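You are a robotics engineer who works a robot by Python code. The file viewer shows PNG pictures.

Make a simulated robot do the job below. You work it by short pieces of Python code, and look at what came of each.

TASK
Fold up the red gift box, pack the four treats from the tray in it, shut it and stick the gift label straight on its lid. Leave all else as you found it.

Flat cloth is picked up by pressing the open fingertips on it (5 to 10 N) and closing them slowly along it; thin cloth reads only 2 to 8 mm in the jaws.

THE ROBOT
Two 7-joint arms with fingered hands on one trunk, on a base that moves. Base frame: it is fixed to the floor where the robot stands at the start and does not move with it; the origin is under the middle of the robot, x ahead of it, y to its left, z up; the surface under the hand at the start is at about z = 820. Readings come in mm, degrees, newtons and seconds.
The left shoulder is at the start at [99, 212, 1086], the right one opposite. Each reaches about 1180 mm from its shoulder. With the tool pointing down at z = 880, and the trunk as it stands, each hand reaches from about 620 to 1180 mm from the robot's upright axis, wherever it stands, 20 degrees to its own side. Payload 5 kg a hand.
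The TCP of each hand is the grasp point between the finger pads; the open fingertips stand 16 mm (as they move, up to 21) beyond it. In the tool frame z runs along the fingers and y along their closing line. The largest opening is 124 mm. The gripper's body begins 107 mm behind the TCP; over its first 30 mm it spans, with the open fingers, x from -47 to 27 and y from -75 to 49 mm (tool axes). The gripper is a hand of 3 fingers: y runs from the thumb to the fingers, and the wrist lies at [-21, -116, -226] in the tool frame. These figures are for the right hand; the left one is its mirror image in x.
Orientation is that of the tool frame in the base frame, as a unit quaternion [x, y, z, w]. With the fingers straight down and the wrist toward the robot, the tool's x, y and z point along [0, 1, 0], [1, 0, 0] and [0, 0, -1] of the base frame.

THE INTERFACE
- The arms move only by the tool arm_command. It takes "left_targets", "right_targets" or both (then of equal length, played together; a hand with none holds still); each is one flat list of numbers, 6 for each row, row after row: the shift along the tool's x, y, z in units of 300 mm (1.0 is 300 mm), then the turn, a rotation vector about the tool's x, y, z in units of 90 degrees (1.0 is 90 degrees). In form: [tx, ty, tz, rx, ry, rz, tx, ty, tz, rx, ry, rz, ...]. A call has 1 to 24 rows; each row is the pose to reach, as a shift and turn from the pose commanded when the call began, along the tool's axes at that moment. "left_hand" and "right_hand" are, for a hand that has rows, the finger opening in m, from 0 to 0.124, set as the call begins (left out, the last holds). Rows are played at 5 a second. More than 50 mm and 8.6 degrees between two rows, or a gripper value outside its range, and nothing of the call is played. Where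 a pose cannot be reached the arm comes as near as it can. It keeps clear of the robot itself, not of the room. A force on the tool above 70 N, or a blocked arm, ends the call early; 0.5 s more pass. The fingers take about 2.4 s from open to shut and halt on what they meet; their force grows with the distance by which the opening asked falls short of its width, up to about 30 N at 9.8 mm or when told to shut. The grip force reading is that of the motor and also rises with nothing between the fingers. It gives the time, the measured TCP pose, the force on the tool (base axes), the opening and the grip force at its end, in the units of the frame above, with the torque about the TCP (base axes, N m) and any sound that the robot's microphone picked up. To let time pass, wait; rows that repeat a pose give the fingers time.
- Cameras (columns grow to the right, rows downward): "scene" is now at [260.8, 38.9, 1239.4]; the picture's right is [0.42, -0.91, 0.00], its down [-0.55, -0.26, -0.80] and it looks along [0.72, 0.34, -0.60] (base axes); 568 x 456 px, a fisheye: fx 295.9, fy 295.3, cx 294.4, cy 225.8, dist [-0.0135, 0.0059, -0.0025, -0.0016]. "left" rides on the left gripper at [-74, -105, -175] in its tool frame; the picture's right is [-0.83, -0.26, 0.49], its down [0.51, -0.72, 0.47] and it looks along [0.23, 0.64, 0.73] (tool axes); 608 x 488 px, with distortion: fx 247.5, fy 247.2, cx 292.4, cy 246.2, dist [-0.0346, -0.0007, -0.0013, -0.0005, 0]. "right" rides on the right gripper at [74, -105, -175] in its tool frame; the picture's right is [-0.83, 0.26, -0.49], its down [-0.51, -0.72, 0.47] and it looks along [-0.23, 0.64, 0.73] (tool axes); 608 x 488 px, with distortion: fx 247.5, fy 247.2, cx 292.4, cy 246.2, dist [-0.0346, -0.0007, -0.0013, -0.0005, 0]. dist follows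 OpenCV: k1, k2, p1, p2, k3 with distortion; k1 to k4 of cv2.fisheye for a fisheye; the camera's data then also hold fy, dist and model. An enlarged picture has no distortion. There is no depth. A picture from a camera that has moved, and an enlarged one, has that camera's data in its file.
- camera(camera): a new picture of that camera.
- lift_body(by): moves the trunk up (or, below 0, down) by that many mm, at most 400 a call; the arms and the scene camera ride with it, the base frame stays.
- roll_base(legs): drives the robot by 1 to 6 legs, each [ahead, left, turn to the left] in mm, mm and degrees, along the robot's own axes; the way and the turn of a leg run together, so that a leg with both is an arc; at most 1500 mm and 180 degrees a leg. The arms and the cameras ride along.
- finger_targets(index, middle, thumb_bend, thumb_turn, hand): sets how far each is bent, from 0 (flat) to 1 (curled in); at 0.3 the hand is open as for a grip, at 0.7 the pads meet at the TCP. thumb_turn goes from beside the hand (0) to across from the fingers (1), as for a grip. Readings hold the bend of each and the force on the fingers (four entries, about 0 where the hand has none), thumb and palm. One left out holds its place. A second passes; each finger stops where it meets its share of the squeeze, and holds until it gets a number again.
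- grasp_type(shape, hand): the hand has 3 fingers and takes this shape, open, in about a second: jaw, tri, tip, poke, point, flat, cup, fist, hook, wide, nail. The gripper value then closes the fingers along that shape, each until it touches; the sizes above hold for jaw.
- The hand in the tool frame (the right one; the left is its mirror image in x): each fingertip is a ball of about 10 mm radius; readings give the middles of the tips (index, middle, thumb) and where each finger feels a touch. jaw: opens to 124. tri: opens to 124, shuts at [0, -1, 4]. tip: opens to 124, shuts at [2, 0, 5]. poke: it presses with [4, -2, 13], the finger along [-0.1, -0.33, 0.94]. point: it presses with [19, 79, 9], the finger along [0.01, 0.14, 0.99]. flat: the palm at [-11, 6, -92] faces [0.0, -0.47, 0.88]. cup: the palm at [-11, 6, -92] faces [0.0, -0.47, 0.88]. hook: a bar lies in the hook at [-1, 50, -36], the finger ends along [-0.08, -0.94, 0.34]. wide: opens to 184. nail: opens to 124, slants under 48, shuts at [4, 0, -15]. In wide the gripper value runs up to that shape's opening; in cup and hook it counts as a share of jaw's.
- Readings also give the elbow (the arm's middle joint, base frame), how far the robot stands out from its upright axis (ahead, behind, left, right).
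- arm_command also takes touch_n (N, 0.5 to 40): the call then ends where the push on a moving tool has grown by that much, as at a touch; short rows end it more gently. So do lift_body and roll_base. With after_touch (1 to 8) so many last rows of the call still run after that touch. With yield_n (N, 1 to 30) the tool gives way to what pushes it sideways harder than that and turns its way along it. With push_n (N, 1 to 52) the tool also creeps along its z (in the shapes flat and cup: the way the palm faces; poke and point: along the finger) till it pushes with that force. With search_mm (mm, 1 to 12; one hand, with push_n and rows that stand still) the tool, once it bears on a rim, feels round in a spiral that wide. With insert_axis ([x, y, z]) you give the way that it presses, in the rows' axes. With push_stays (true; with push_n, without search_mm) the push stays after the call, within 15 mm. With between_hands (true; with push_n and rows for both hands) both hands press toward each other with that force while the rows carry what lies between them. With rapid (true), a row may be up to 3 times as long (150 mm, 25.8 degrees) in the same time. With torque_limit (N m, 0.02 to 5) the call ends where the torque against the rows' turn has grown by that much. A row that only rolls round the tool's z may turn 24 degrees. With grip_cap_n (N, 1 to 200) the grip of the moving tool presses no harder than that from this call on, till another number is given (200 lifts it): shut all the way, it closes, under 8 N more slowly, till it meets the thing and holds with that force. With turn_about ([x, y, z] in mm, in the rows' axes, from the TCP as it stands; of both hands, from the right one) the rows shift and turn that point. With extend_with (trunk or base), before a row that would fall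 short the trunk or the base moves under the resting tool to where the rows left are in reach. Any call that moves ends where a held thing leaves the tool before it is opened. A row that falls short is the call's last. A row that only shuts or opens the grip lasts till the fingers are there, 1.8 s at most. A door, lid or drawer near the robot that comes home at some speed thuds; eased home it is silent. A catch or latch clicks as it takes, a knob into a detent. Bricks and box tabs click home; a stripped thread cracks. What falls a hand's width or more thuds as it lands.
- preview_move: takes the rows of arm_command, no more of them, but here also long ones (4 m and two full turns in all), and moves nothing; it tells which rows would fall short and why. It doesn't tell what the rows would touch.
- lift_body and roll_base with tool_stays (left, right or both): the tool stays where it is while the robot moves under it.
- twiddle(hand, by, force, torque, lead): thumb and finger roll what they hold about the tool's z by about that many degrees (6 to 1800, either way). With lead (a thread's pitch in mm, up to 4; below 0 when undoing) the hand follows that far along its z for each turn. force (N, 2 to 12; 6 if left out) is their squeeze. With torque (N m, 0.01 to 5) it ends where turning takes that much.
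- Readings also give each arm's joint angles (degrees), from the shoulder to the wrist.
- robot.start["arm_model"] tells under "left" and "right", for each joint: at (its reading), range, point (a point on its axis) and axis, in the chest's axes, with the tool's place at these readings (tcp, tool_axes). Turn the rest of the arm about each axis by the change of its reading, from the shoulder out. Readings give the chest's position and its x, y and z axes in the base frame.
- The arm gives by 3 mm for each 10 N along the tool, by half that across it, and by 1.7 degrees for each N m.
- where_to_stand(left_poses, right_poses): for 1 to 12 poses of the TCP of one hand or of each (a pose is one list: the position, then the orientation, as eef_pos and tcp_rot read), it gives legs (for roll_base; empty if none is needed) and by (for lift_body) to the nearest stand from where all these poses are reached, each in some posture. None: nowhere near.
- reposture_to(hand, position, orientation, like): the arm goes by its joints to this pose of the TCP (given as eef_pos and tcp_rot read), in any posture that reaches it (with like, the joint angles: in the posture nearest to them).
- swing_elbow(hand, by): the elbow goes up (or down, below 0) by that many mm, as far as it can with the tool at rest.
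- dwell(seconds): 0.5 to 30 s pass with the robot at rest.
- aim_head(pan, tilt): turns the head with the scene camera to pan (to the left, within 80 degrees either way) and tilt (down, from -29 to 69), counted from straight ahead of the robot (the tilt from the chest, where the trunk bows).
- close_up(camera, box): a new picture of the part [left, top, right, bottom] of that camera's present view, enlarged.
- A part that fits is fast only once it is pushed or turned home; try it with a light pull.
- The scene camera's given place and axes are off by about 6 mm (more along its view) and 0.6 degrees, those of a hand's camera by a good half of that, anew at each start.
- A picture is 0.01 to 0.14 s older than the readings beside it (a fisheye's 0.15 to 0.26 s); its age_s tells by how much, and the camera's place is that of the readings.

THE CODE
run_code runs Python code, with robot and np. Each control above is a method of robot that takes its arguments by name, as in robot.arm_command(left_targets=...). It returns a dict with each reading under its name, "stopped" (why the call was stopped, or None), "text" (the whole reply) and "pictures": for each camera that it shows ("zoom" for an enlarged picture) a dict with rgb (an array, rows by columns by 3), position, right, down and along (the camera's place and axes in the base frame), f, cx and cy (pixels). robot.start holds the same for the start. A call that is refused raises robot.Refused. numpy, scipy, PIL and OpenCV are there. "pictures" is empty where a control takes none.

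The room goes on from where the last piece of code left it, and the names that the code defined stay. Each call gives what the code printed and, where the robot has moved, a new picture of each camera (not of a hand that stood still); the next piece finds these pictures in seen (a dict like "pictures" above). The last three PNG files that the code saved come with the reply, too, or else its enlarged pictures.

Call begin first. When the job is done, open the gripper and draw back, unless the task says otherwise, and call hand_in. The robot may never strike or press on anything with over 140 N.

Request:
begin()

```text
The code runs in /workdir/runs/start0.
time: 0.0
left_eef_pos: [510.6, 384.7, 1074.1]
left_tcp_rot: [0.707, 0.707, -0.001, 0.0]
left_ft_force: [0.2, 0.9, 0.1]
left_wrist_torque: [-0.01, -0.02, -0.01]
left_gripper_width: 123.5
left_gripper_force: 0.0
left_shape: jaw
left_bend: [0.3, 0.3, 0.3, 0.97]
left_finger forces: [0.0, 0.0, 0.1, 0.0, 0.1, 0.0]
left_fingertips: [[-9.5, 70.7, 4.9], [16.5, 71.8, 5.5], [-0.2, -72.3, 2.0]]
left_joint angles: [47.1, 87.2, 26.0, 135.9, 88.3, -91.8, 44.7]
left_elbow: [133.9, 688.2, 1082.9]
right_eef_pos: [653.3, -26.8, 1073.1]
right_tcp_rot: [0.707, 0.707, 0.0, 0.0]
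right_ft_force: [1.0, -1.0, 0.8]
right_wrist_torque: [-0.03, -0.01, -0.02]
right_gripper_width: 123.5
right_gripper_force: 0.0
right_shape: jaw
right_bend: [0.3, 0.3, 0.3, 0.97]
right_finger forces: [0.0, 0.0, 0.1, 0.1, 0.0, 0.1]
right_fingertips: [[9.4, 70.9, 3.5], [-15.8, 72.0, 5.0], [0.4, -72.4, 1.1]]
right_joint angles: [121.8, 30.5, -55.4, 121.3, 63.3, -115.2, 73.9]
right_elbow: [527.3, -431.4, 1075.0]
trunk travel left (down, up): [-275.0, 288.0]
robot x, y, heading: [1.1, 0.2, 0.1]
stands out: [749.0, 297.0, 774.0, 519.0]
chest position: [83.4, -0.5, 1096.8]
chest axes: [[0.8074, 0.0, -0.59], [0.0, 1.0, 0.0], [0.59, 0.0, 0.8074]]
head pan, tilt: [25.1, 37.1]
at 0 s; pictures: scene, right, left
```

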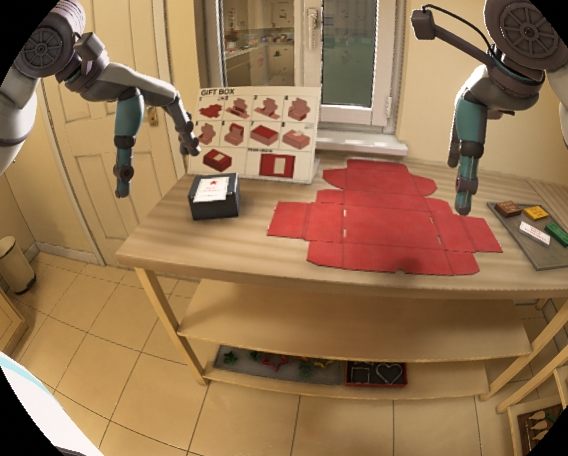

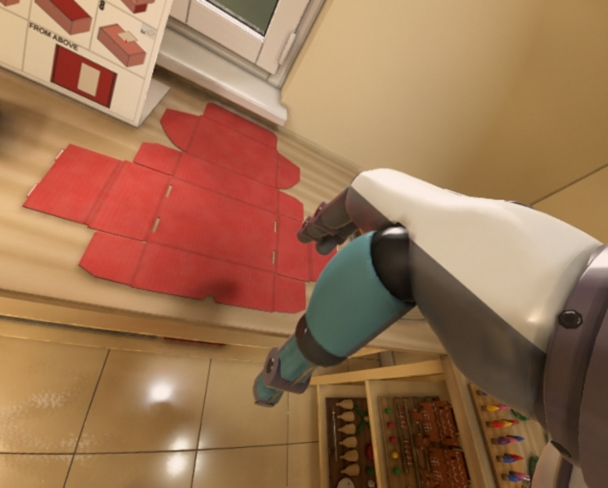

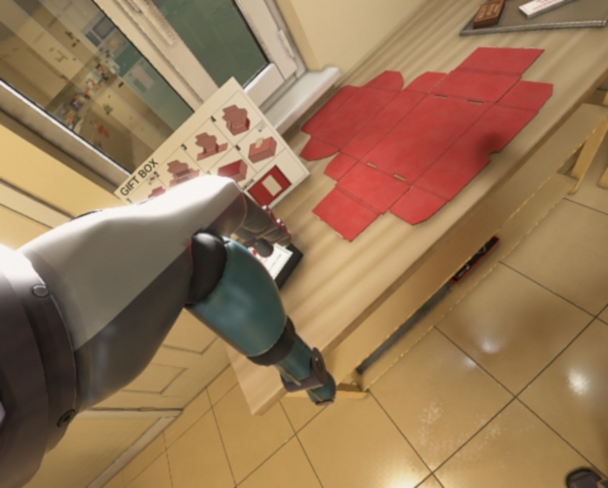

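```python
print(robot.start.keys())
print({k:(v if k!='rgb' else v.shape) for k,v in robot.start['pictures']['scene'].items()})
print(robot.start['arm_model'])
r=robot.close_up(camera='scene',box=[190,80,330,190])
r=robot.close_up(camera='scene',box=[255,145,515,290])
r=robot.close_up(camera='scene',box=[175,160,255,230])
```

```text
dict_keys(['stopped', 'text', 'time', 'left_eef_pos', 'left_tcp_rot', 'left_ft_force', 'left_wrist_torque', 'left_gripper_width', 'left_gripper_force', 'left_shape', 'left_bend', 'left_finger forces', 'left_fingertips', 'left_joint angles', 'left_elbow', 'right_eef_pos', 'right_tcp_rot', 'right_ft_force', 'right_wrist_torque', 'right_gripper_width', 'right_gripper_force', 'right_shape', 'right_bend', 'right_finger forces', 'right_fingertips', 'right_joint angles', 'right_elbow', 'trunk travel left (down, up)', 'robot x, y, heading', 'stands out', 'chest position', 'chest axes', 'head pan, tilt', 'pictures', 'arm_model'])
{'position': array([ 260.8,   38.9, 1239.4]), 'right': array([ 0.4243, -0.9055,  0.    ]), 'down': array([-0.5463, -0.256 , -0.7975]), 'along': array([ 0.7221,  0.3384, -0.6033]), 'f': 295.9, 'cx': 294.4, 'cy': 225.8, 'fy': 295.3, 'dist': array([-0.0135,  0.0059, -0.0025, -0.0016]), 'model': 'fisheye', 'age_s': 0.214, 'rgb': (456, 568, 3)}
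{'left': {'at': [47.14, 87.2, 26.03, 135.93, 88.25, -91.81, 44.69], 'range': [[-66.0, 170.0], [-23.0, 147.0], [-147.0, 147.0], [2.0, 144.0], [-164.0, 164.0], [-115.0, 115.0], [-172.0, 172.0]], 'point': [[20.0, 127.9, 0.0], [20.0, 211.7, 0.0], [25.1, 355.1, -4.8], [47.6, 690.3, 18.4], [80.8, 616.5, 139.7], [133.6, 405.5, 346.7], [186.2, 405.5, 330.8]], 'axis': [[0.0, -1.0, 0.0], [0.6802, 0.0, 0.733], [-0.0359, -0.9988, 0.0333], [0.9564, -0.044, -0.2888], [-0.1759, 0.7028, -0.6893], [-0.204, -0.7111, -0.6729], [-0.957, 0.0001, 0.2901]], 'slides': [False, False, False, False, False, False, False], 'tcp': [360.1, 384.1, 232.9], 'tool_axes': [[0.0, 1.0, -0.0002], [0.8076, 0.0001, 0.5897], [0.5897, -0.0002, -0.8076]]}, 'right': {'at': [121.84, 30.48, -55.38, 121.3, 63.27, -115.17, 73.88], 'range': [[-66.0, 170.0], [-23.0, 147.0], [-147.0, 147.0], [2.0, 144.0], [-164.0, 164.0], [-115.0, 115.0], [-172.0, 172.0]], 'point': [[20.0, -128.0, 0.0], [20.0, -211.7, 0.0], [125.1, -284.5, 65.3], [372.2, -428.9, 242.8], [348.6, -308.4, 321.3], [248.5, -47.3, 430.7], [301.1, -47.3, 414.7]], 'axis': [[0.0, -1.0, 0.0], [0.5276, 0.0, -0.8495], [0.7321, -0.5072, 0.4547], [-0.679, -0.4896, 0.5471], [-0.3334, 0.8695, 0.3644], [0.2788, -0.2782, 0.9192], [0.9569, -0.0005, -0.2904]], 'slides': [False, False, False, False, False, False, False], 'tcp': [474.9, -26.0, 316.8], 'tool_axes': [[0.0006, 1.0, 0.0004], [0.8078, -0.0008, 0.5894], [0.5894, 0.0, -0.8078]]}}
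at 0 s; pictures: 002_zoom.png, 003_zoom.png, 004_zoom.png
```

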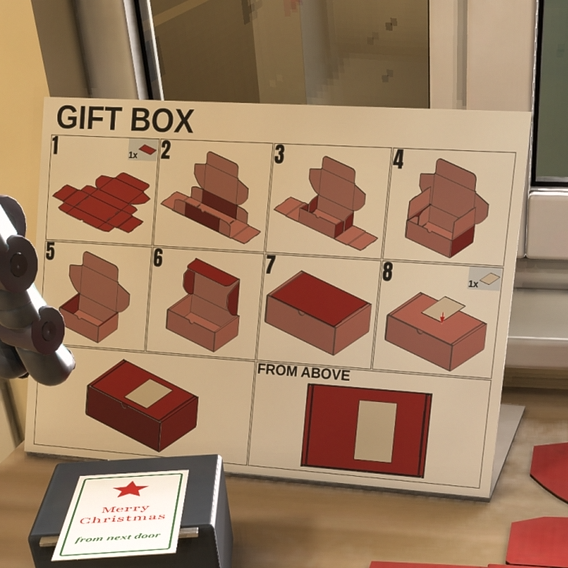

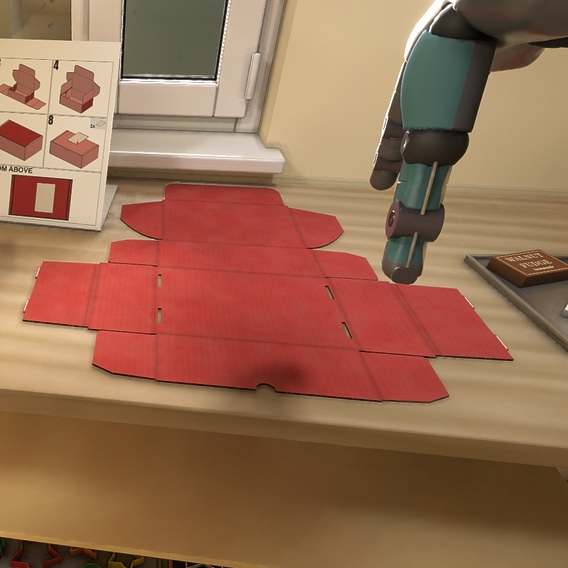

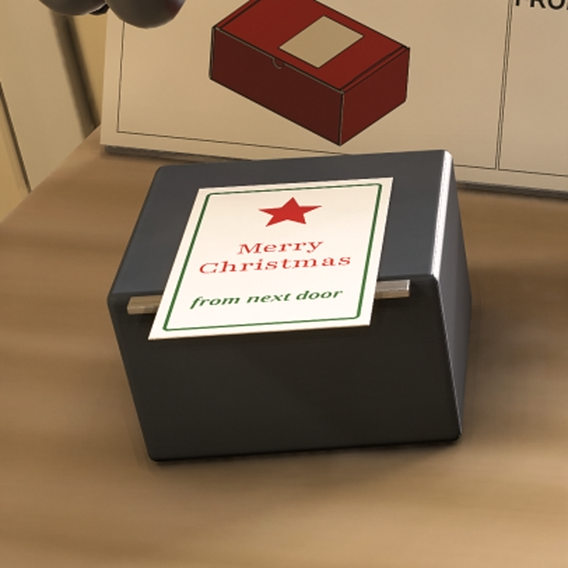

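```python
from PIL import Image
import cv2
def save(a,name): Image.fromarray(a).save(name)
ims=[]
for box in ([196,92,256,152],[250,92,315,152],[196,120,256,180],[250,120,315,185]):
    r=robot.close_up(camera='scene',box=box)
    ims.append(r['pictures']['zoom']['rgb']); print(ims[-1].shape)
for i,a in enumerate(ims[:2]+ims[3:]):
    save(cv2.resize(a,None,fx=1.7,fy=1.7,interpolation=cv2.INTER_CUBIC),f'card{i}.png')
```

```text
(568, 568, 3)
(568, 568, 3)
(568, 568, 3)
(568, 568, 3)
at 0 s; pictures: card0.png, card1.png, card2.png
```

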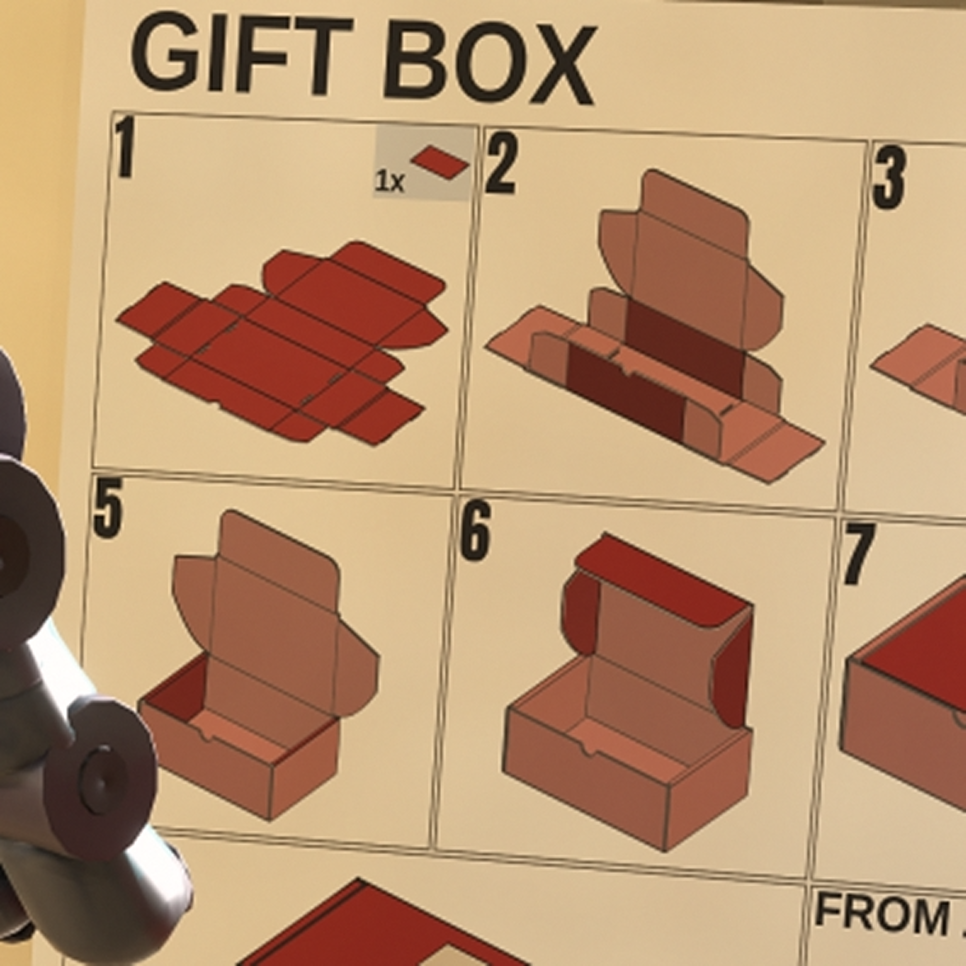

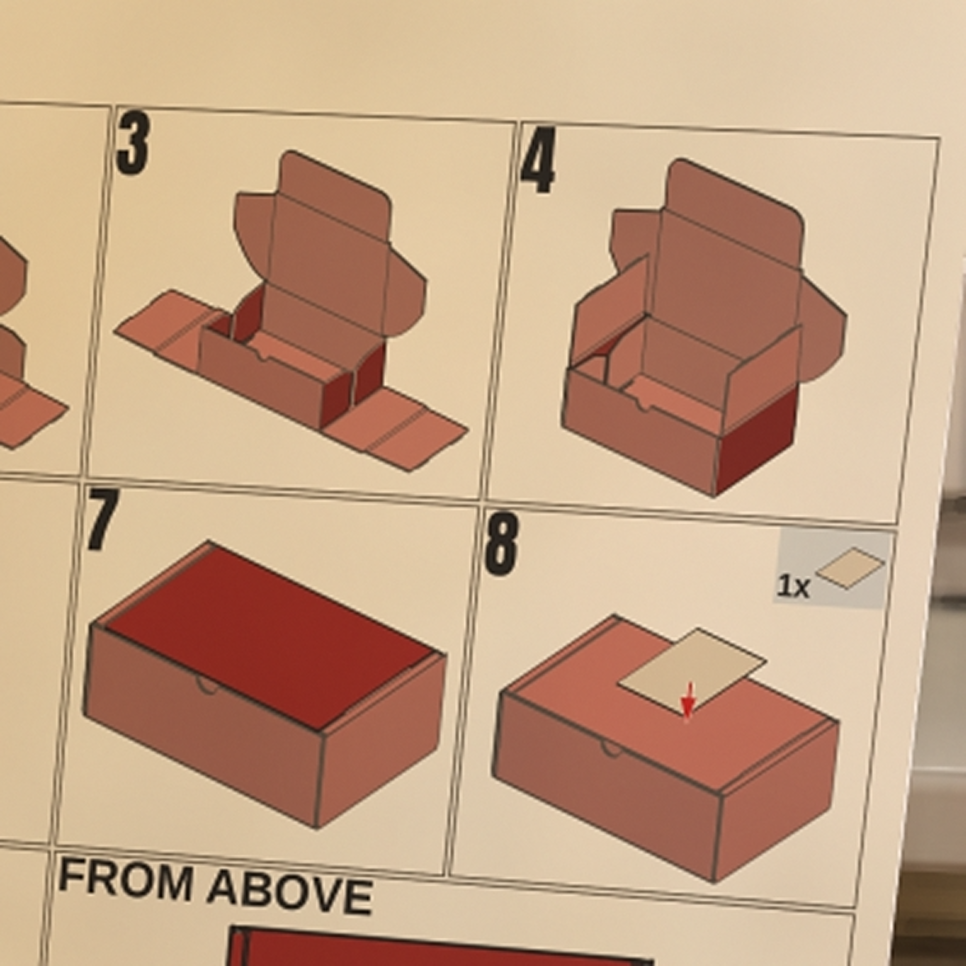

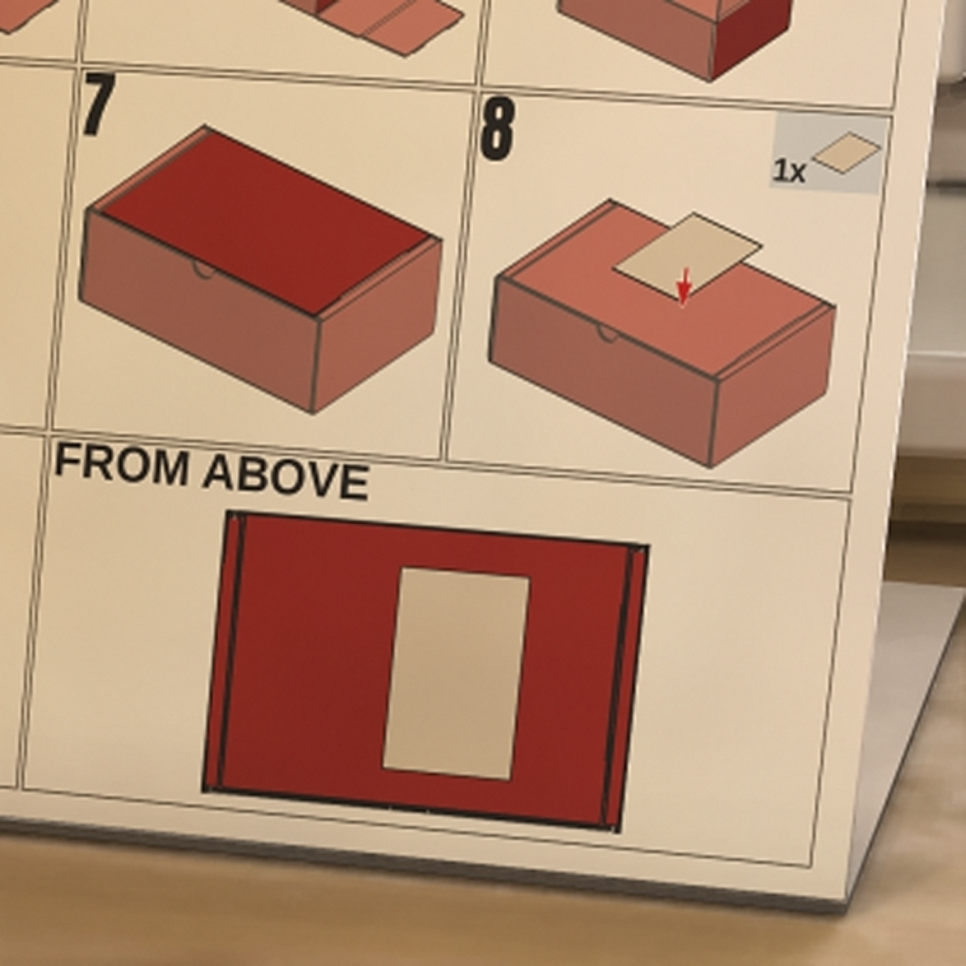

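```python
from scipy.spatial.transform import Rotation as Rot, Slerp
import time
def proj(cam,P):
    P=np.asarray(P,float); sh=P.shape[:-1]; P=P.reshape(-1,3)
    d=P-np.asarray(cam['position']); x=d@np.asarray(cam['right']); y=d@np.asarray(cam['down']); z=d@np.asarray(cam['along'])
    fx=cam['f']; fy=cam.get('fy',fx); dist=cam.get('dist',None)
    if cam.get('model')=='fisheye':
        r=np.hypot(x,y); th=np.arctan2(r,z); k=dist
        td=th*(1+k[0]*th**2+k[1]*th**4+k[2]*th**6+k[3]*th**8); s=td/np.maximum(r,1e-9)
        u=fx*x*s+cam['cx']; v=fy*y*s+cam['cy']; bad=th>1.45
    else:
        zz=np.maximum(z,1e-6); a=x/zz; b=y/zz; bad=z<=1
        if dist is not None and len(dist)>=4:
            k1,k2,p1,p2=dist[:4]; r2=a*a+b*b; bad=bad|(r2>4); rad=1+k1*r2+k2*r2*r2
            a,b=a*rad+2*p1*a*b+p2*(r2+2*a*a), b*rad+p1*(r2+2*b*b)+2*p2*a*b
        u=fx*a+cam['cx']; v=fy*b+cam['cy']
    u=np.where(bad,-1e4,u); v=np.where(bad,-1e4,v)
    return np.stack([u,v],-1).reshape(*sh,2)
def ray(cam,uv):
    fx=cam['f']; fy=cam.get('fy',fx); dist=cam.get('dist',None)
    K=np.array([[fx,0,cam['cx']],[0,fy,cam['cy']],[0,0,1.]]); p=np.array(uv,float).reshape(-1,1,2)
    if cam.get('model')=='fisheye': q=cv2.fisheye.undistortPoints(p,K,np.array(dist,float))
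    elif dist is not None and len(dist)>=4: q=cv2.undistortPoints(p,K,np.array(dist,float))
    else: q=cv2.undistortPoints(p,K,None)
    q=q.reshape(-1,2)
    d=q[:,:1]*np.asarray(cam['right'])+q[:,1:]*np.asarray(cam['down'])+np.asarray(cam['along'])
    d/=np.linalg.norm(d,axis=1,keepdims=True)
    return d[0] if np.ndim(uv)==1 else d
def onz(cam,uv,z):
    d=ray(cam,uv); p=np.asarray(cam['position'])
    t=(z-p[2])/d[...,2]
    return p+d*np.asarray(t)[...,None]
def tri(obs):
    A=np.zeros((3,3)); b=np.zeros(3)
    for cam,uv in obs:
        d=ray(cam,uv); M=np.eye(3)-np.outer(d,d); A+=M; b+=M@np.asarray(cam['position'])
    P=np.linalg.solve(A,b)
    return P,[round(float(np.linalg.norm(np.cross(P-np.asarray(c['position']),ray(c,uv)))),1) for c,uv in obs]
def ortho(cam,z,x0,x1,y0,y1,s=1.0,grid=50):
    # picture: up = +x, left = +y
    xs=np.arange(x1,x0,-1/s); ys=np.arange(y1,y0,-1/s)
    Y,X=np.meshgrid(ys,xs); P=np.stack([X,Y,np.full_like(X,z)],-1)
    uv=proj(cam,P).astype(np.float32)
    im=cv2.remap(cam['rgb'],uv[...,0],uv[...,1],cv2.INTER_CUBIC)
    if grid:
        for x in np.arange(np.ceil(x0/grid)*grid,x1,grid):
            r=int((x1-x)*s); cv2.line(im,(0,r),(12,r),(0,255,255),1); cv2.putText(im,str(int(x)),(14,r+4),0,0.4,(0,255,255),1)
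        for y in np.arange(np.ceil(y0/grid)*grid,y1,grid):
            c=int((y1-y)*s); cv2.line(im,(c,0),(c,12),(0,255,255),1); cv2.putText(im,str(int(y)),(c-12,24),0,0.4,(0,255,255),1)
    return im
S0=robot.start['pictures']
save(ortho(S0['scene'],820,400,1300,-600,700,0.9,100),'o1.png')
r=robot.close_up(camera='scene',box=[470,180,568,280])
save(r['pictures']['zoom']['rgb'],'tray.png')
```

```text
at 0 s; pictures: o1.png, tray.png
```

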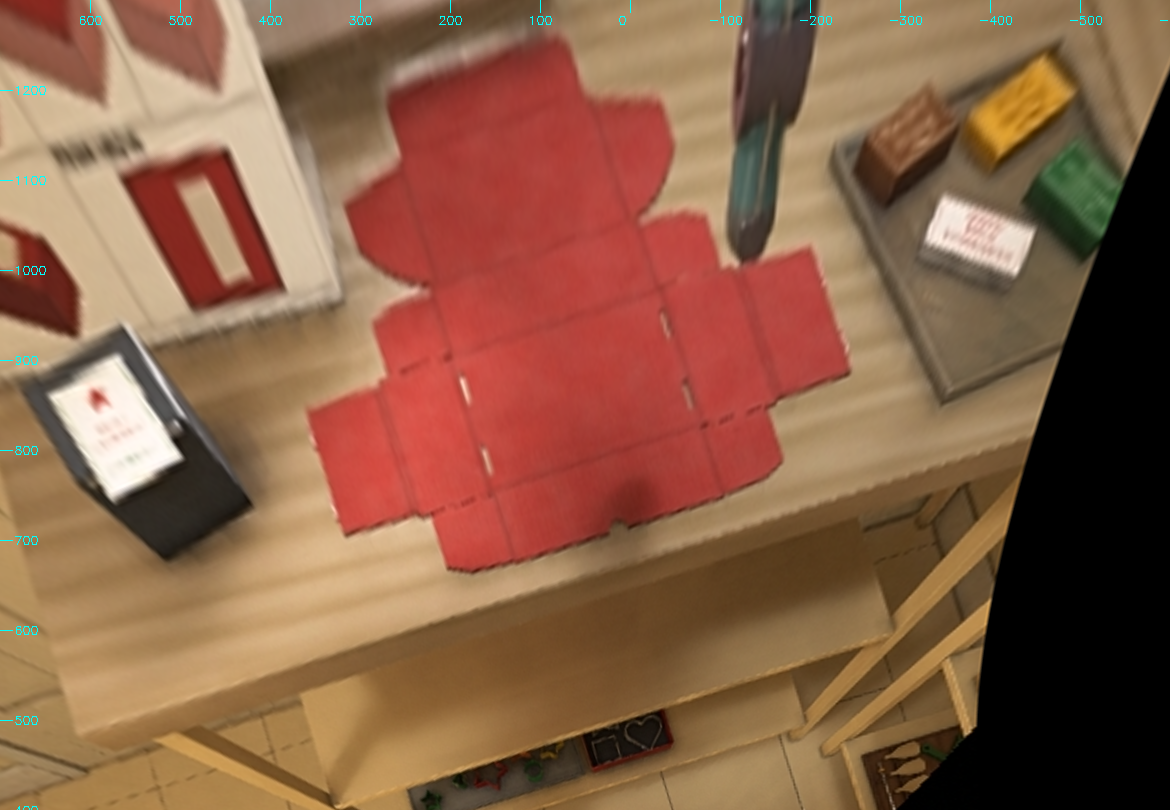

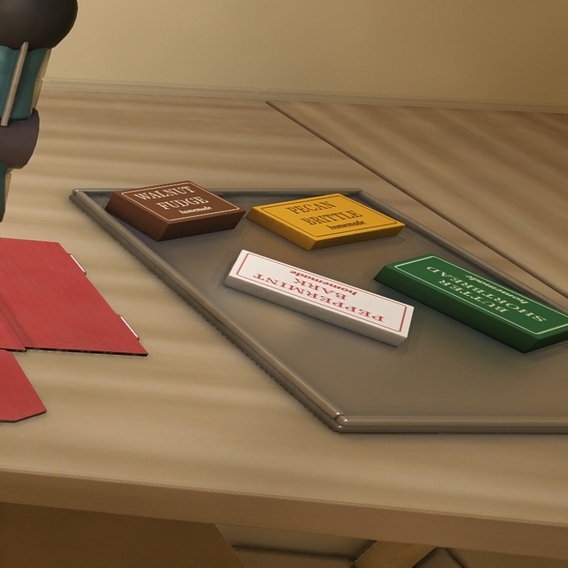

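```python
views=[]
for pan,tilt in ((-25,35),(-70,45),(70,45),(10,60)):
    r=robot.aim_head(pan=pan,tilt=tilt); views.append(r['pictures']['scene'] if 'scene' in r['pictures'] else robot.camera(camera='scene')['pictures']['scene'])
save(np.vstack([np.hstack([views[0]['rgb'],views[1]['rgb']]),np.hstack([views[2]['rgb'],views[3]['rgb']])]),'room.png')
print(r['text'])
r=robot.aim_head(pan=5,tilt=37)
```

```text
time: 7.4
left_eef_pos: [510.6, 384.7, 1074.1]
left_tcp_rot: [0.707, 0.707, -0.001, 0.0]
left_ft_force: [0.6, 0.1, -0.3]
left_wrist_torque: [0.01, 0.0, 0.02]
left_gripper_width: 123.5
left_gripper_force: 0.0
left_shape: jaw
left_bend: [0.3, 0.3, 0.3, 0.97]
left_finger forces: [0.0, 0.0, 0.0, 0.0, 0.0, 0.0]
left_fingertips: [[-9.5, 70.7, 4.9], [16.5, 71.8, 5.5], [-0.2, -72.3, 2.0]]
left_joint angles: [47.1, 87.2, 26.0, 135.9, 88.3, -91.8, 44.7]
left_elbow: [133.9, 688.2, 1082.9]
right_eef_pos: [653.3, -26.8, 1073.1]
right_tcp_rot: [0.707, 0.707, 0.0, 0.0]
right_ft_force: [-0.4, 0.0, 0.1]
right_wrist_torque: [0.02, -0.01, 0.0]
right_gripper_width: 123.7
right_gripper_force: 0.2
right_shape: jaw
right_bend: [0.3, 0.3, 0.3, 0.97]
right_finger forces: [0.1, 0.0, 0.0, 0.0, 0.1, 0.0]
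right_fingertips: [[9.4, 70.9, 3.5], [-15.8, 72.0, 5.0], [0.4, -72.4, 1.1]]
right_joint angles: [121.8, 30.5, -55.4, 121.3, 63.3, -115.2, 73.9]
right_elbow: [527.3, -431.4, 1075.0]
trunk travel left (down, up): [-275.0, 288.0]
robot x, y, heading: [1.1, 0.2, 0.1]
stands out: [749.0, 297.0, 774.0, 519.0]
chest position: [83.4, -0.5, 1096.8]
chest axes: [[0.8074, 0.0, -0.59], [0.0, 1.0, 0.0], [0.59, 0.0, 0.8074]]
head pan, tilt: [10.1, 59.9]
at 9 s; pictures: scene, room.png
```

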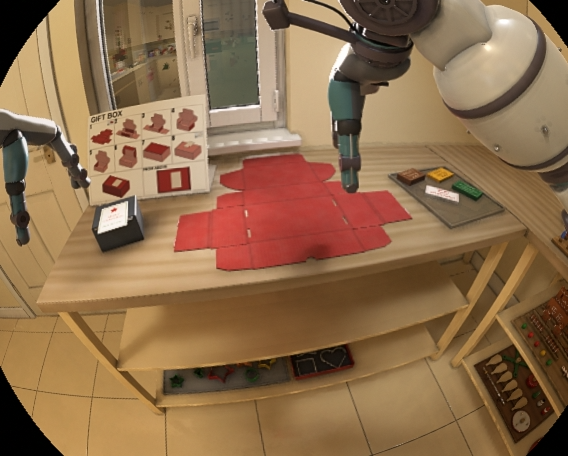

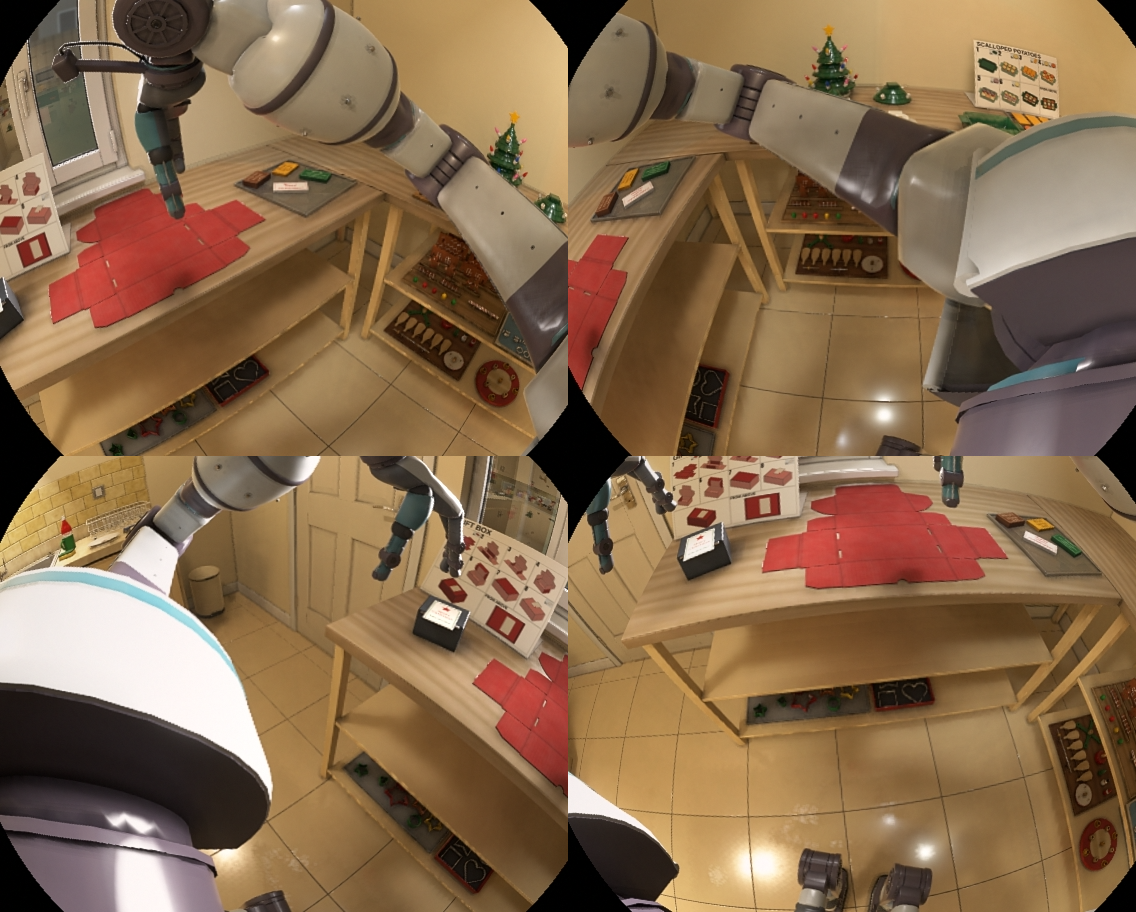

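```python
def zoom(cam,box):
    return robot.close_up(camera=cam,box=[int(round(b)) for b in box])['pictures']['zoom']
def frame(ang,o):
    a=np.radians(ang); return dict(R=np.array([[np.cos(a),-np.sin(a),0],[np.sin(a),np.cos(a),0],[0,0,1]]),o=np.array(o,float))
def W(p,F=None):
    F=F or TF; return np.asarray(p,float)@F['R'].T+F['o']
def L(p,F=None):
    F=F or TF; return (np.asarray(p,float)-F['o'])@F['R']
def orthoF(cams,z,x0,x1,y0,y1,s=1.0,grid=50,F=None,lines=False):
    xs=np.arange(x1,x0,-1/s); ys=np.arange(y1,y0,-1/s)
    Y,X=np.meshgrid(ys,xs); P=W(np.stack([X,Y,np.full_like(X,z)],-1),F)
    im=np.zeros(X.shape+(3,),np.uint8)
    if isinstance(cams,dict): cams=[cams]
    for cam in cams:
        uv=proj(cam,P).astype(np.float32); h,w=cam['rgb'].shape[:2]
        m=(uv[...,0]>1)&(uv[...,0]<w-2)&(uv[...,1]>1)&(uv[...,1]<h-2)
        a=cv2.remap(cam['rgb'],uv[...,0],uv[...,1],cv2.INTER_CUBIC); im[m]=a[m]
    if grid:
        for x in np.arange(np.ceil(x0/grid)*grid,x1,grid):
            r=int(round((x1-x)*s)); cv2.line(im,(0,r),(im.shape[1] if lines else 12,r),(0,255,255),1); cv2.putText(im,str(int(x)),(14,r+4),0,0.4,(0,255,255),1)
        for y in np.arange(np.ceil(y0/grid)*grid,y1,grid):
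            c=int(round((y1-y)*s)); cv2.line(im,(c,0),(c,im.shape[0] if lines else 12),(0,255,255),1); cv2.putText(im,str(int(y)),(c-12,24),0,0.4,(0,255,255),1)
    return im
TF=frame(17.3,[865,50,820])
sc=robot.camera(camera='scene')['pictures']['scene']
Z1=[zoom('scene',b) for b in ([165,140,425,290],[165,185,275,285],[255,190,355,280],[325,170,425,270],[210,140,345,215])]
print({k:v for k,v in Z1[1].items() if k!='rgb'})
save(orthoF([sc]+Z1,3,-220,460,-350,350,1.6),'o1.png')
save(np.hstack([Z1[1]['rgb'][:500],Z1[2]['rgb'][:500]]),'z1.png')
save(np.hstack([Z1[3]['rgb'][:500],Z1[4]['rgb'][:500]]),'z2.png')
```

```text
{'position': array([ 269.1,    8.1, 1239.5]), 'right': array([ 0.0877, -0.9961,  0.    ]), 'down': array([-0.6003, -0.0528, -0.798 ]), 'along': array([ 0.795 ,  0.07  , -0.6026]), 'f': 1384.9, 'cx': 658.7, 'cy': 236.2, 'age_s': 0.223}
at 9 s; pictures: o1.png, z1.png, z2.png
```

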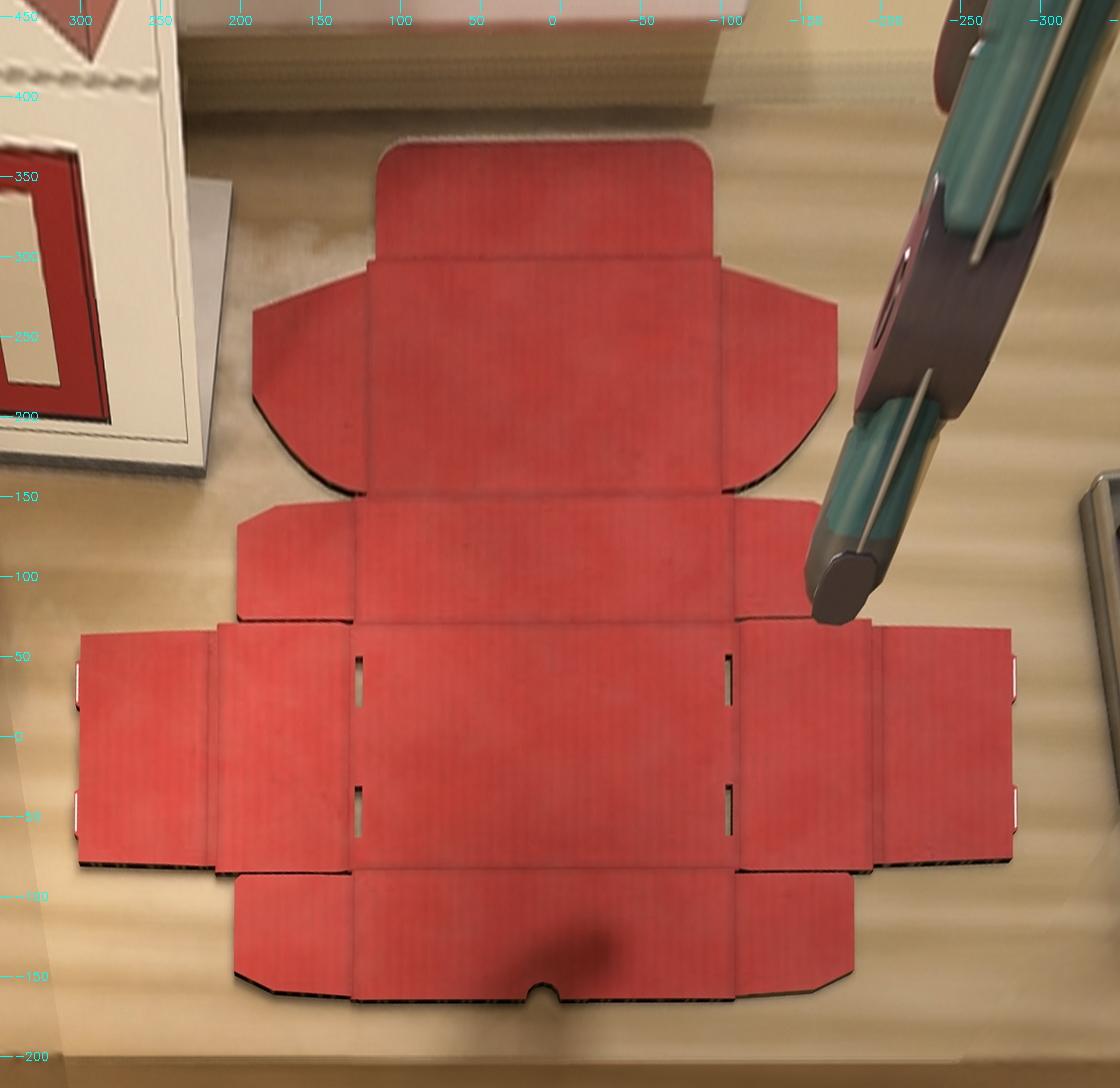

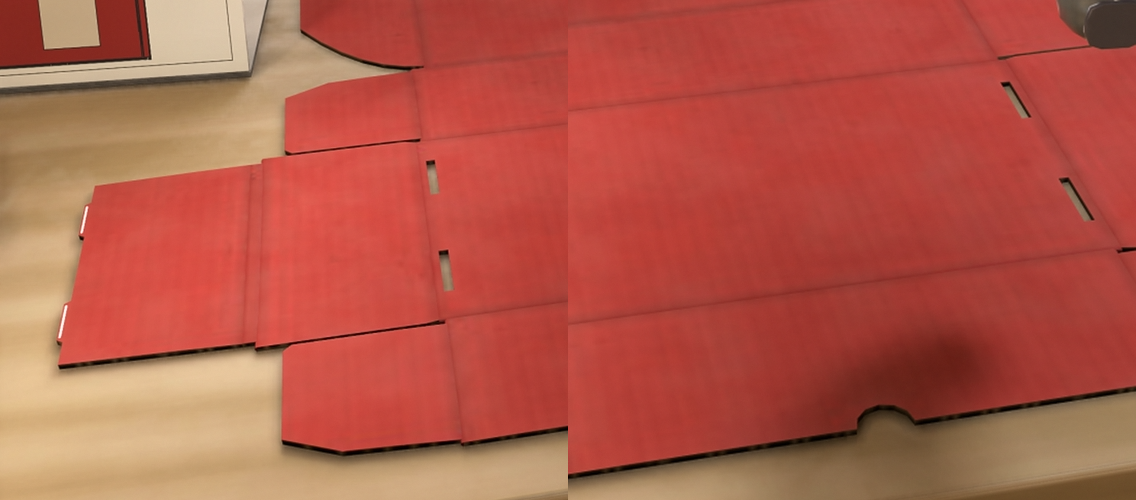

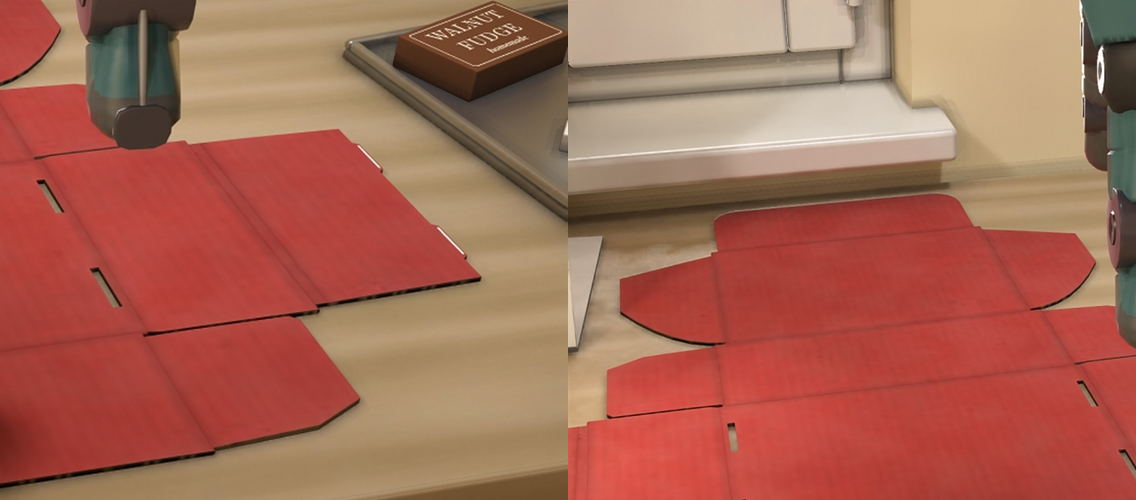

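```python
TF=frame(17.35,W([-5.5,10,0]))
print(TF, L([0,0,820]))
r=robot.roll_base(legs=[[0,0,17.3],[0,-198,0]])
print(r['text'])
print(L([r['robot x, y, heading'][0],r['robot x, y, heading'][1],820]))
r=robot.aim_head(pan=0,tilt=37)
```

```text
{'R': array([[ 0.95450093, -0.29820795,  0.        ],
       [ 0.29820795,  0.95450093,  0.        ],
       [ 0.        ,  0.        ,  1.        ]]), 'o': array([856.77506686,  57.91204619, 820.        ])} [-835.06242833  200.22003169    0.        ]
time: 12.2
left_eef_pos: [430.7, 332.2, 1073.8]
left_tcp_rot: [0.592, 0.806, 0.001, 0.0]
left_ft_force: [-0.2, 0.7, 0.3]
left_wrist_torque: [-0.02, -0.07, 0.0]
left_gripper_width: 123.5
left_gripper_force: 0.0
left_shape: jaw
left_bend: [0.3, 0.3, 0.3, 0.97]
left_finger forces: [0.1, 0.0, 0.0, 0.0, 0.1, 0.0]
left_fingertips: [[-9.5, 70.7, 4.9], [16.5, 71.8, 5.5], [-0.2, -72.3, 2.0]]
left_joint angles: [47.1, 87.2, 26.0, 135.9, 88.2, -91.8, 44.7]
left_elbow: [-22.1, 509.0, 1086.5]
right_eef_pos: [688.9, -15.1, 1073.1]
right_tcp_rot: [0.592, 0.806, 0.0, 0.0]
right_ft_force: [-0.2, -0.2, 0.0]
right_wrist_torque: [-0.01, -0.03, 0.03]
right_gripper_width: 123.7
right_gripper_force: 0.1
right_shape: jaw
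right_bend: [0.3, 0.3, 0.3, 0.97]
right_finger forces: [0.0, 0.1, 0.1, 0.1, 0.1, 0.0]
right_fingertips: [[9.4, 70.9, 3.5], [-15.8, 72.0, 5.0], [0.4, -72.4, 1.1]]
right_joint angles: [121.8, 30.5, -55.4, 121.3, 63.3, -115.2, 73.9]
right_elbow: [689.5, -437.8, 1074.2]
trunk travel left (down, up): [-275.0, 288.0]
robot x, y, heading: [56.9, -189.3, 17.4]
stands out: [749.0, 297.0, 775.0, 518.0]
chest position: [136.8, -163.2, 1098.8]
chest axes: [[0.7705, 0.2411, -0.59], [-0.2992, 0.9542, -0.0008], [0.5628, 0.1772, 0.8074]]
head pan, tilt: [5.0, 37.1]
[-837.20208987    2.56497395    0.        ]
at 13 s; pictures: scene, right, left
```

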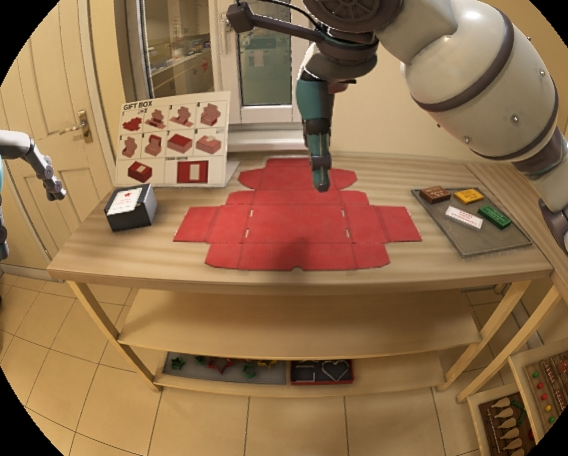

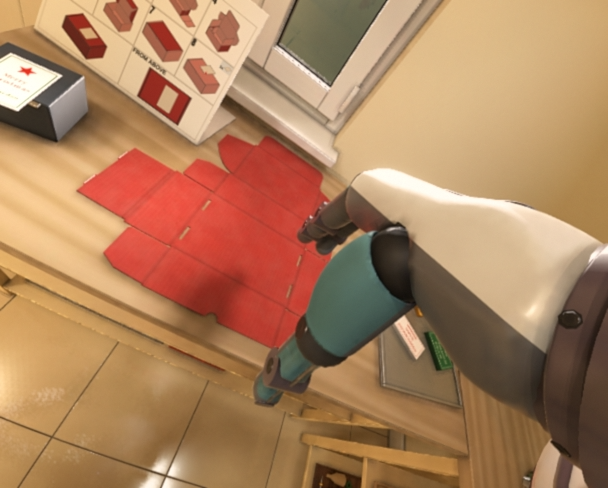

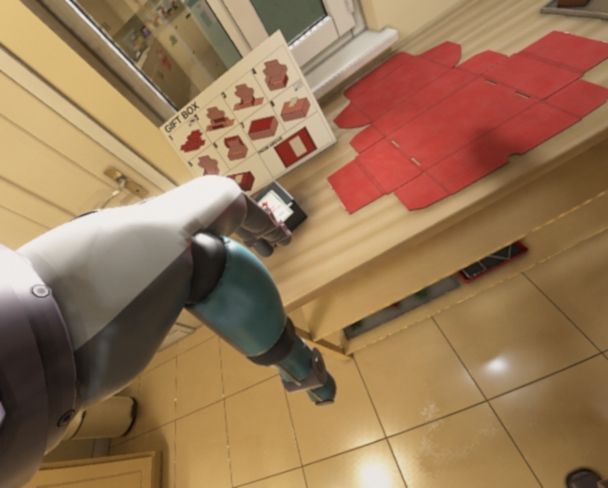

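```python
R0=np.array([[0,1,0],[1,0,0],[0,0,-1.]]).T
def Rx(a): return Rot.from_euler('x',a,degrees=True).as_matrix()
def Ry(a): return Rot.from_euler('y',a,degrees=True).as_matrix()
def Rz(a): return Rot.from_euler('z',a,degrees=True).as_matrix()
def ori(yaw=0,pitch=0,roll=0):
    # pitch>0: fingers lean forward (to tool +y side); roll>0: fingers lean to the left
    return Rz(yaw)@Ry(-pitch)@Rx(roll)@R0
def unori(R):
    a=Rot.from_matrix(R@R0.T).as_euler('ZYX',degrees=True); return np.round([a[0],-a[1],a[2]],1)
ST={'r':r}; CMD={}
HN={'l':'left','r':'right'}
def meas(h,r=None):
    r=r or ST['r']; n=HN[h]
    return L(r[n+'_eef_pos']), TF['R'].T@Rot.from_quat(r[n+'_tcp_rot']).as_matrix()
def sync(h):
    CMD[h]=meas(h)
def force(h,r=None):
    r=r or ST['r']; return np.array(r[HN[h]+'_ft_force'])@TF['R']
def tips(h,r=None):
    r=r or ST['r']; p,R=meas(h,r); return p+np.array(r[HN[h]+'_fingertips'])@R.T
def upd(r):
    ST['r']=r
    for line in r['text'].split('\n'):
        k=line.split(':')[0]
        if not(k.startswith('left_') or k.startswith('right_') or k in ('time','trunk travel left (down, up)','robot x, y, heading','stands out','chest position','chest axes','head pan, tilt')): print('  >>',line)
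    return r
def rep(hs='lr'):
    r=ST['r']
    for h in hs:
        p,R=meas(h); n=HN[h]
        print(h,'t',r['time'],'p',p.round(1),'ypr',unori(R),'F',force(h).round(1),'w',r[n+'_gripper_width'],'ff',r[n+'_finger forces'],'tips',tips(h).round(1).tolist())
def interp(a,b,n):
    s=Slerp([0,1],Rot.from_matrix([a[1],b[1]]))
    return [(a[0]+(np.asarray(b[0],float)-a[0])*k/n, s(k/n).as_matrix()) for k in range(1,n+1)]
def ang(Ra,Rb): return np.degrees(Rot.from_matrix(Ra.T@Rb).magnitude())
def rows(c,poses):
    out=[]
    for p,R in poses:
        out+=list(c[1].T@(np.asarray(p,float)-c[0])/300)+list(Rot.from_matrix(c[1].T@R).as_rotvec()/(np.pi/2))
    return [float(x) for x in out]
def aslist(w):
    if w is None: return None
    return [w] if isinstance(w,tuple) else list(w)
def plan(l=None,r=None,step=30,astep=6,hold=0):
    wp={h:aslist(w) for h,w in (('l',l),('r',r)) if w is not None}
    m=max(len(w) for w in wp.values())
    cur={h:CMD[h] for h in wp}; P={h:[] for h in wp}
    for i in range(m):
        nx={}
        for h in wp:
            w=wp[h][min(i,len(wp[h])-1)]
            nx[h]=(cur[h][0] if w[0] is None else np.asarray(w[0],float), cur[h][1] if w[1] is None else w[1])
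        n=max(1,*[int(np.ceil(max(np.linalg.norm(nx[h][0]-cur[h][0])/step,ang(cur[h][1],nx[h][1])/astep)-1e-6)) for h in wp])
        for h in wp: P[h]+=interp(cur[h],nx[h],n); cur[h]=nx[h]
    for h in wp: P[h]+=[P[h][-1]]*hold
    return P
def go(l=None,r=None,step=30,astep=6,hold=0,lh=None,rh=None,**kw):
    P=plan(l,r,step,astep,hold); N=len(next(iter(P.values())))
    nch=int(np.ceil(N/24)); sz=int(np.ceil(N/nch))
    for i in range(0,N,sz):
        a=dict(kw)
        for h in P: a[HN[h]+'_targets']=rows(CMD[h],P[h][i:i+sz])
        if i==0:
            if lh is not None: a['left_hand']=lh/1000
            if rh is not None: a['right_hand']=rh/1000
        res=upd(robot.arm_command(**a))
        if res['stopped'] or any(k in kw for k in('push_n','yield_n')):
            for h in P: sync(h)
            if res['stopped']: return res
        else:
            for h in P:
                CMD[h]=P[h][min(i+sz,N)-1]
                p,R=meas(h); e=np.linalg.norm(p-CMD[h][0]); ea=ang(R,CMD[h][1])
                if e>6 or ea>3: print('  !! off',h,(p-CMD[h][0]).round(1),round(ea,1))
    return res
def prev(l=None,r=None):
    a={}
    for h,w in (('l',l),('r',r)):
        if w is not None: a[HN[h]+'_targets']=rows(CMD[h],aslist(w))
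    t=robot.preview_move(**a); return t['text']
def shape(h,s): return upd(robot.grasp_type(shape=s,hand=HN[h]))
def fing(h,**k): return upd(robot.finger_targets(hand=HN[h],**k))
def pic(c): return robot.camera(camera=c)['pictures'][c]
def zat(cam,P,half):
    c=pic(cam); uv=proj(c,W(P)); h,w=c['rgb'].shape[:2]
    x=np.clip(uv[0],half,w-half); y=np.clip(uv[1],half,h-half)
    return zoom(cam,[x-half,y-half,x+half,y+half])
sync('l'); sync('r'); rep()
print(prev(r=([-60,-60,200],ori(90))))
print(prev(l=([-150,250,200],ori(0))))
```

```text
l t 13.2 p [-324.8  388.5  253.5] ypr [0.1 0.1 0.1] F [ 0.4 -0.4 -0.3] w 123.5 ff [0.0, 0.0, 0.1, 0.0, 0.1, 0.1] tips [[-254.1, 379.1, 248.7], [-253.0, 405.1, 248.1], [-397.1, 388.3, 251.4]]
r t 13.2 p [-182.8  -22.9  253. ] ypr [ 0.1 -0.   0. ] F [-0.2  1.  -0.3] w 123.7 ff [0.0, 0.0, 0.0, 0.1, 0.0, 0.0] tips [[-111.9, -13.5, 249.5], [-110.8, -38.7, 248.0], [-255.2, -22.6, 251.9]]
every row is in reach
right fingertips at the last pose, as now bent (base frame): [[788.0, 49.0, 1017.0], [812.0, 58.0, 1015.0], [839.0, -84.0, 1018.0]]
every row is in reach
left fingertips at the last pose, as now bent (base frame): [[710.0, 264.0, 1016.0], [703.0, 288.0, 1015.0], [571.0, 230.0, 1018.0]]
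at 13 s; pictures: scene
```

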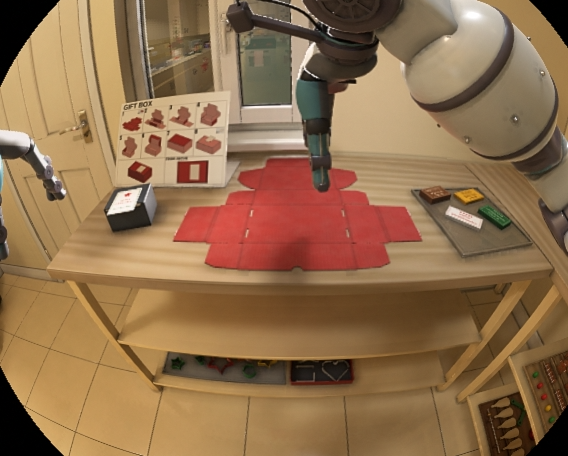

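```python
go(r=([-100,-30,200],ori(90))); rep('r')
print(ST['r']['right_joint angles'], L(ST['r']['right_elbow']))
def sideview(cam,h,s=2.2,x=0):
    # the tool's y-z plane as seen by cam
    p,R=meas(h); ys=np.arange(160,-160,-1/s); zs=np.arange(-200,50,1/s); Y,Z=np.meshgrid(ys,zs)
    P=W(p+np.stack([np.full_like(Y,x),Y,Z],-1)@R.T); uv=proj(cam,P).astype(np.float32)
    im=cv2.remap(cam['rgb'],uv[...,0],uv[...,1],cv2.INTER_CUBIC)
    for y in range(-150,151,50):
        c=int((160-y)*s); cv2.line(im,(c,0),(c,im.shape[0]),(0,255,255),1); cv2.putText(im,str(y),(c+2,12),0,0.4,(0,255,255),1)
    for z in range(-200,50,50):
        c=int((z+200)*s); cv2.line(im,(0,c),(im.shape[1],c),(0,255,255),1); cv2.putText(im,str(z),(2,c-2),0,0.4,(0,255,255),1)
    return im
HS={}
for s in ('jaw','nail','poke','point','flat','tip'):
    r=shape('r',s); print(s,r['right_bend'],r['right_fingertips'],r['right_gripper_width'])
    z=zat('scene',meas('r')[0]+[0,0,70],95); HS[s]=sideview(z,'r')
save(np.hstack([HS['jaw'],HS['nail']]),'h1.png');save(np.hstack([HS['poke'],HS['point']]),'h2.png');save(np.hstack([HS['flat'],HS['tip']]),'h3.png')
```

```text
>> right joints allow a turn about the tool's z of: [220.0, -130.0]
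r t 16.6 p [-98.6 -28.4 199.9] ypr [90.   0.4  0.2] F [0.3 0.3 0.2] w 123.7 ff [0.0, 0.1, 0.0, 0.0, 0.1, 0.0] tips [[-108.1, 42.5, 196.9], [-82.9, 43.6, 195.3], [-99.0, -100.8, 198.3]]
[113.3, 31.8, -50.9, 94.1, 99.8, -90.2, -28.5] [-318.58422652 -438.66662263  192.1       ]
jaw [0.3, 0.3, 0.3, 0.97] [[9.4, 70.9, 3.5], [-15.8, 72.0, 5.0], [0.4, -72.4, 1.1]] 123.7
nail [0.31, 0.92, 0.3, 0.97] [[1.4, 70.4, 3.4], [-12.6, -4.2, -55.3], [0.4, -72.4, 1.1]] 116.6
poke [0.72, 0.9, 1.0, 0.83] [[6.9, -5.2, 1.3], [-13.4, -3.5, -49.9], [22.2, 3.8, -42.5]] 0.0
point [0.27, 0.97, 1.0, 0.67] [[18.6, 74.3, 3.1], [-13.4, -10.1, -62.9], [23.8, 40.1, -31.3]] 0.0
flat [0.0, 0.03, 0.33, 0.18] [[16.1, 116.2, -27.6], [-15.3, 127.2, -19.1], [50.9, 68.2, -58.9]] 0.0
tip [0.32, 0.9, 0.32, 0.91] [[1.1, 66.8, 4.9], [-13.5, -3.9, -50.5], [7.8, -65.4, 5.8]] 114.4
at 25 s; pictures: scene, right, h1.png, h2.png, h3.png
```

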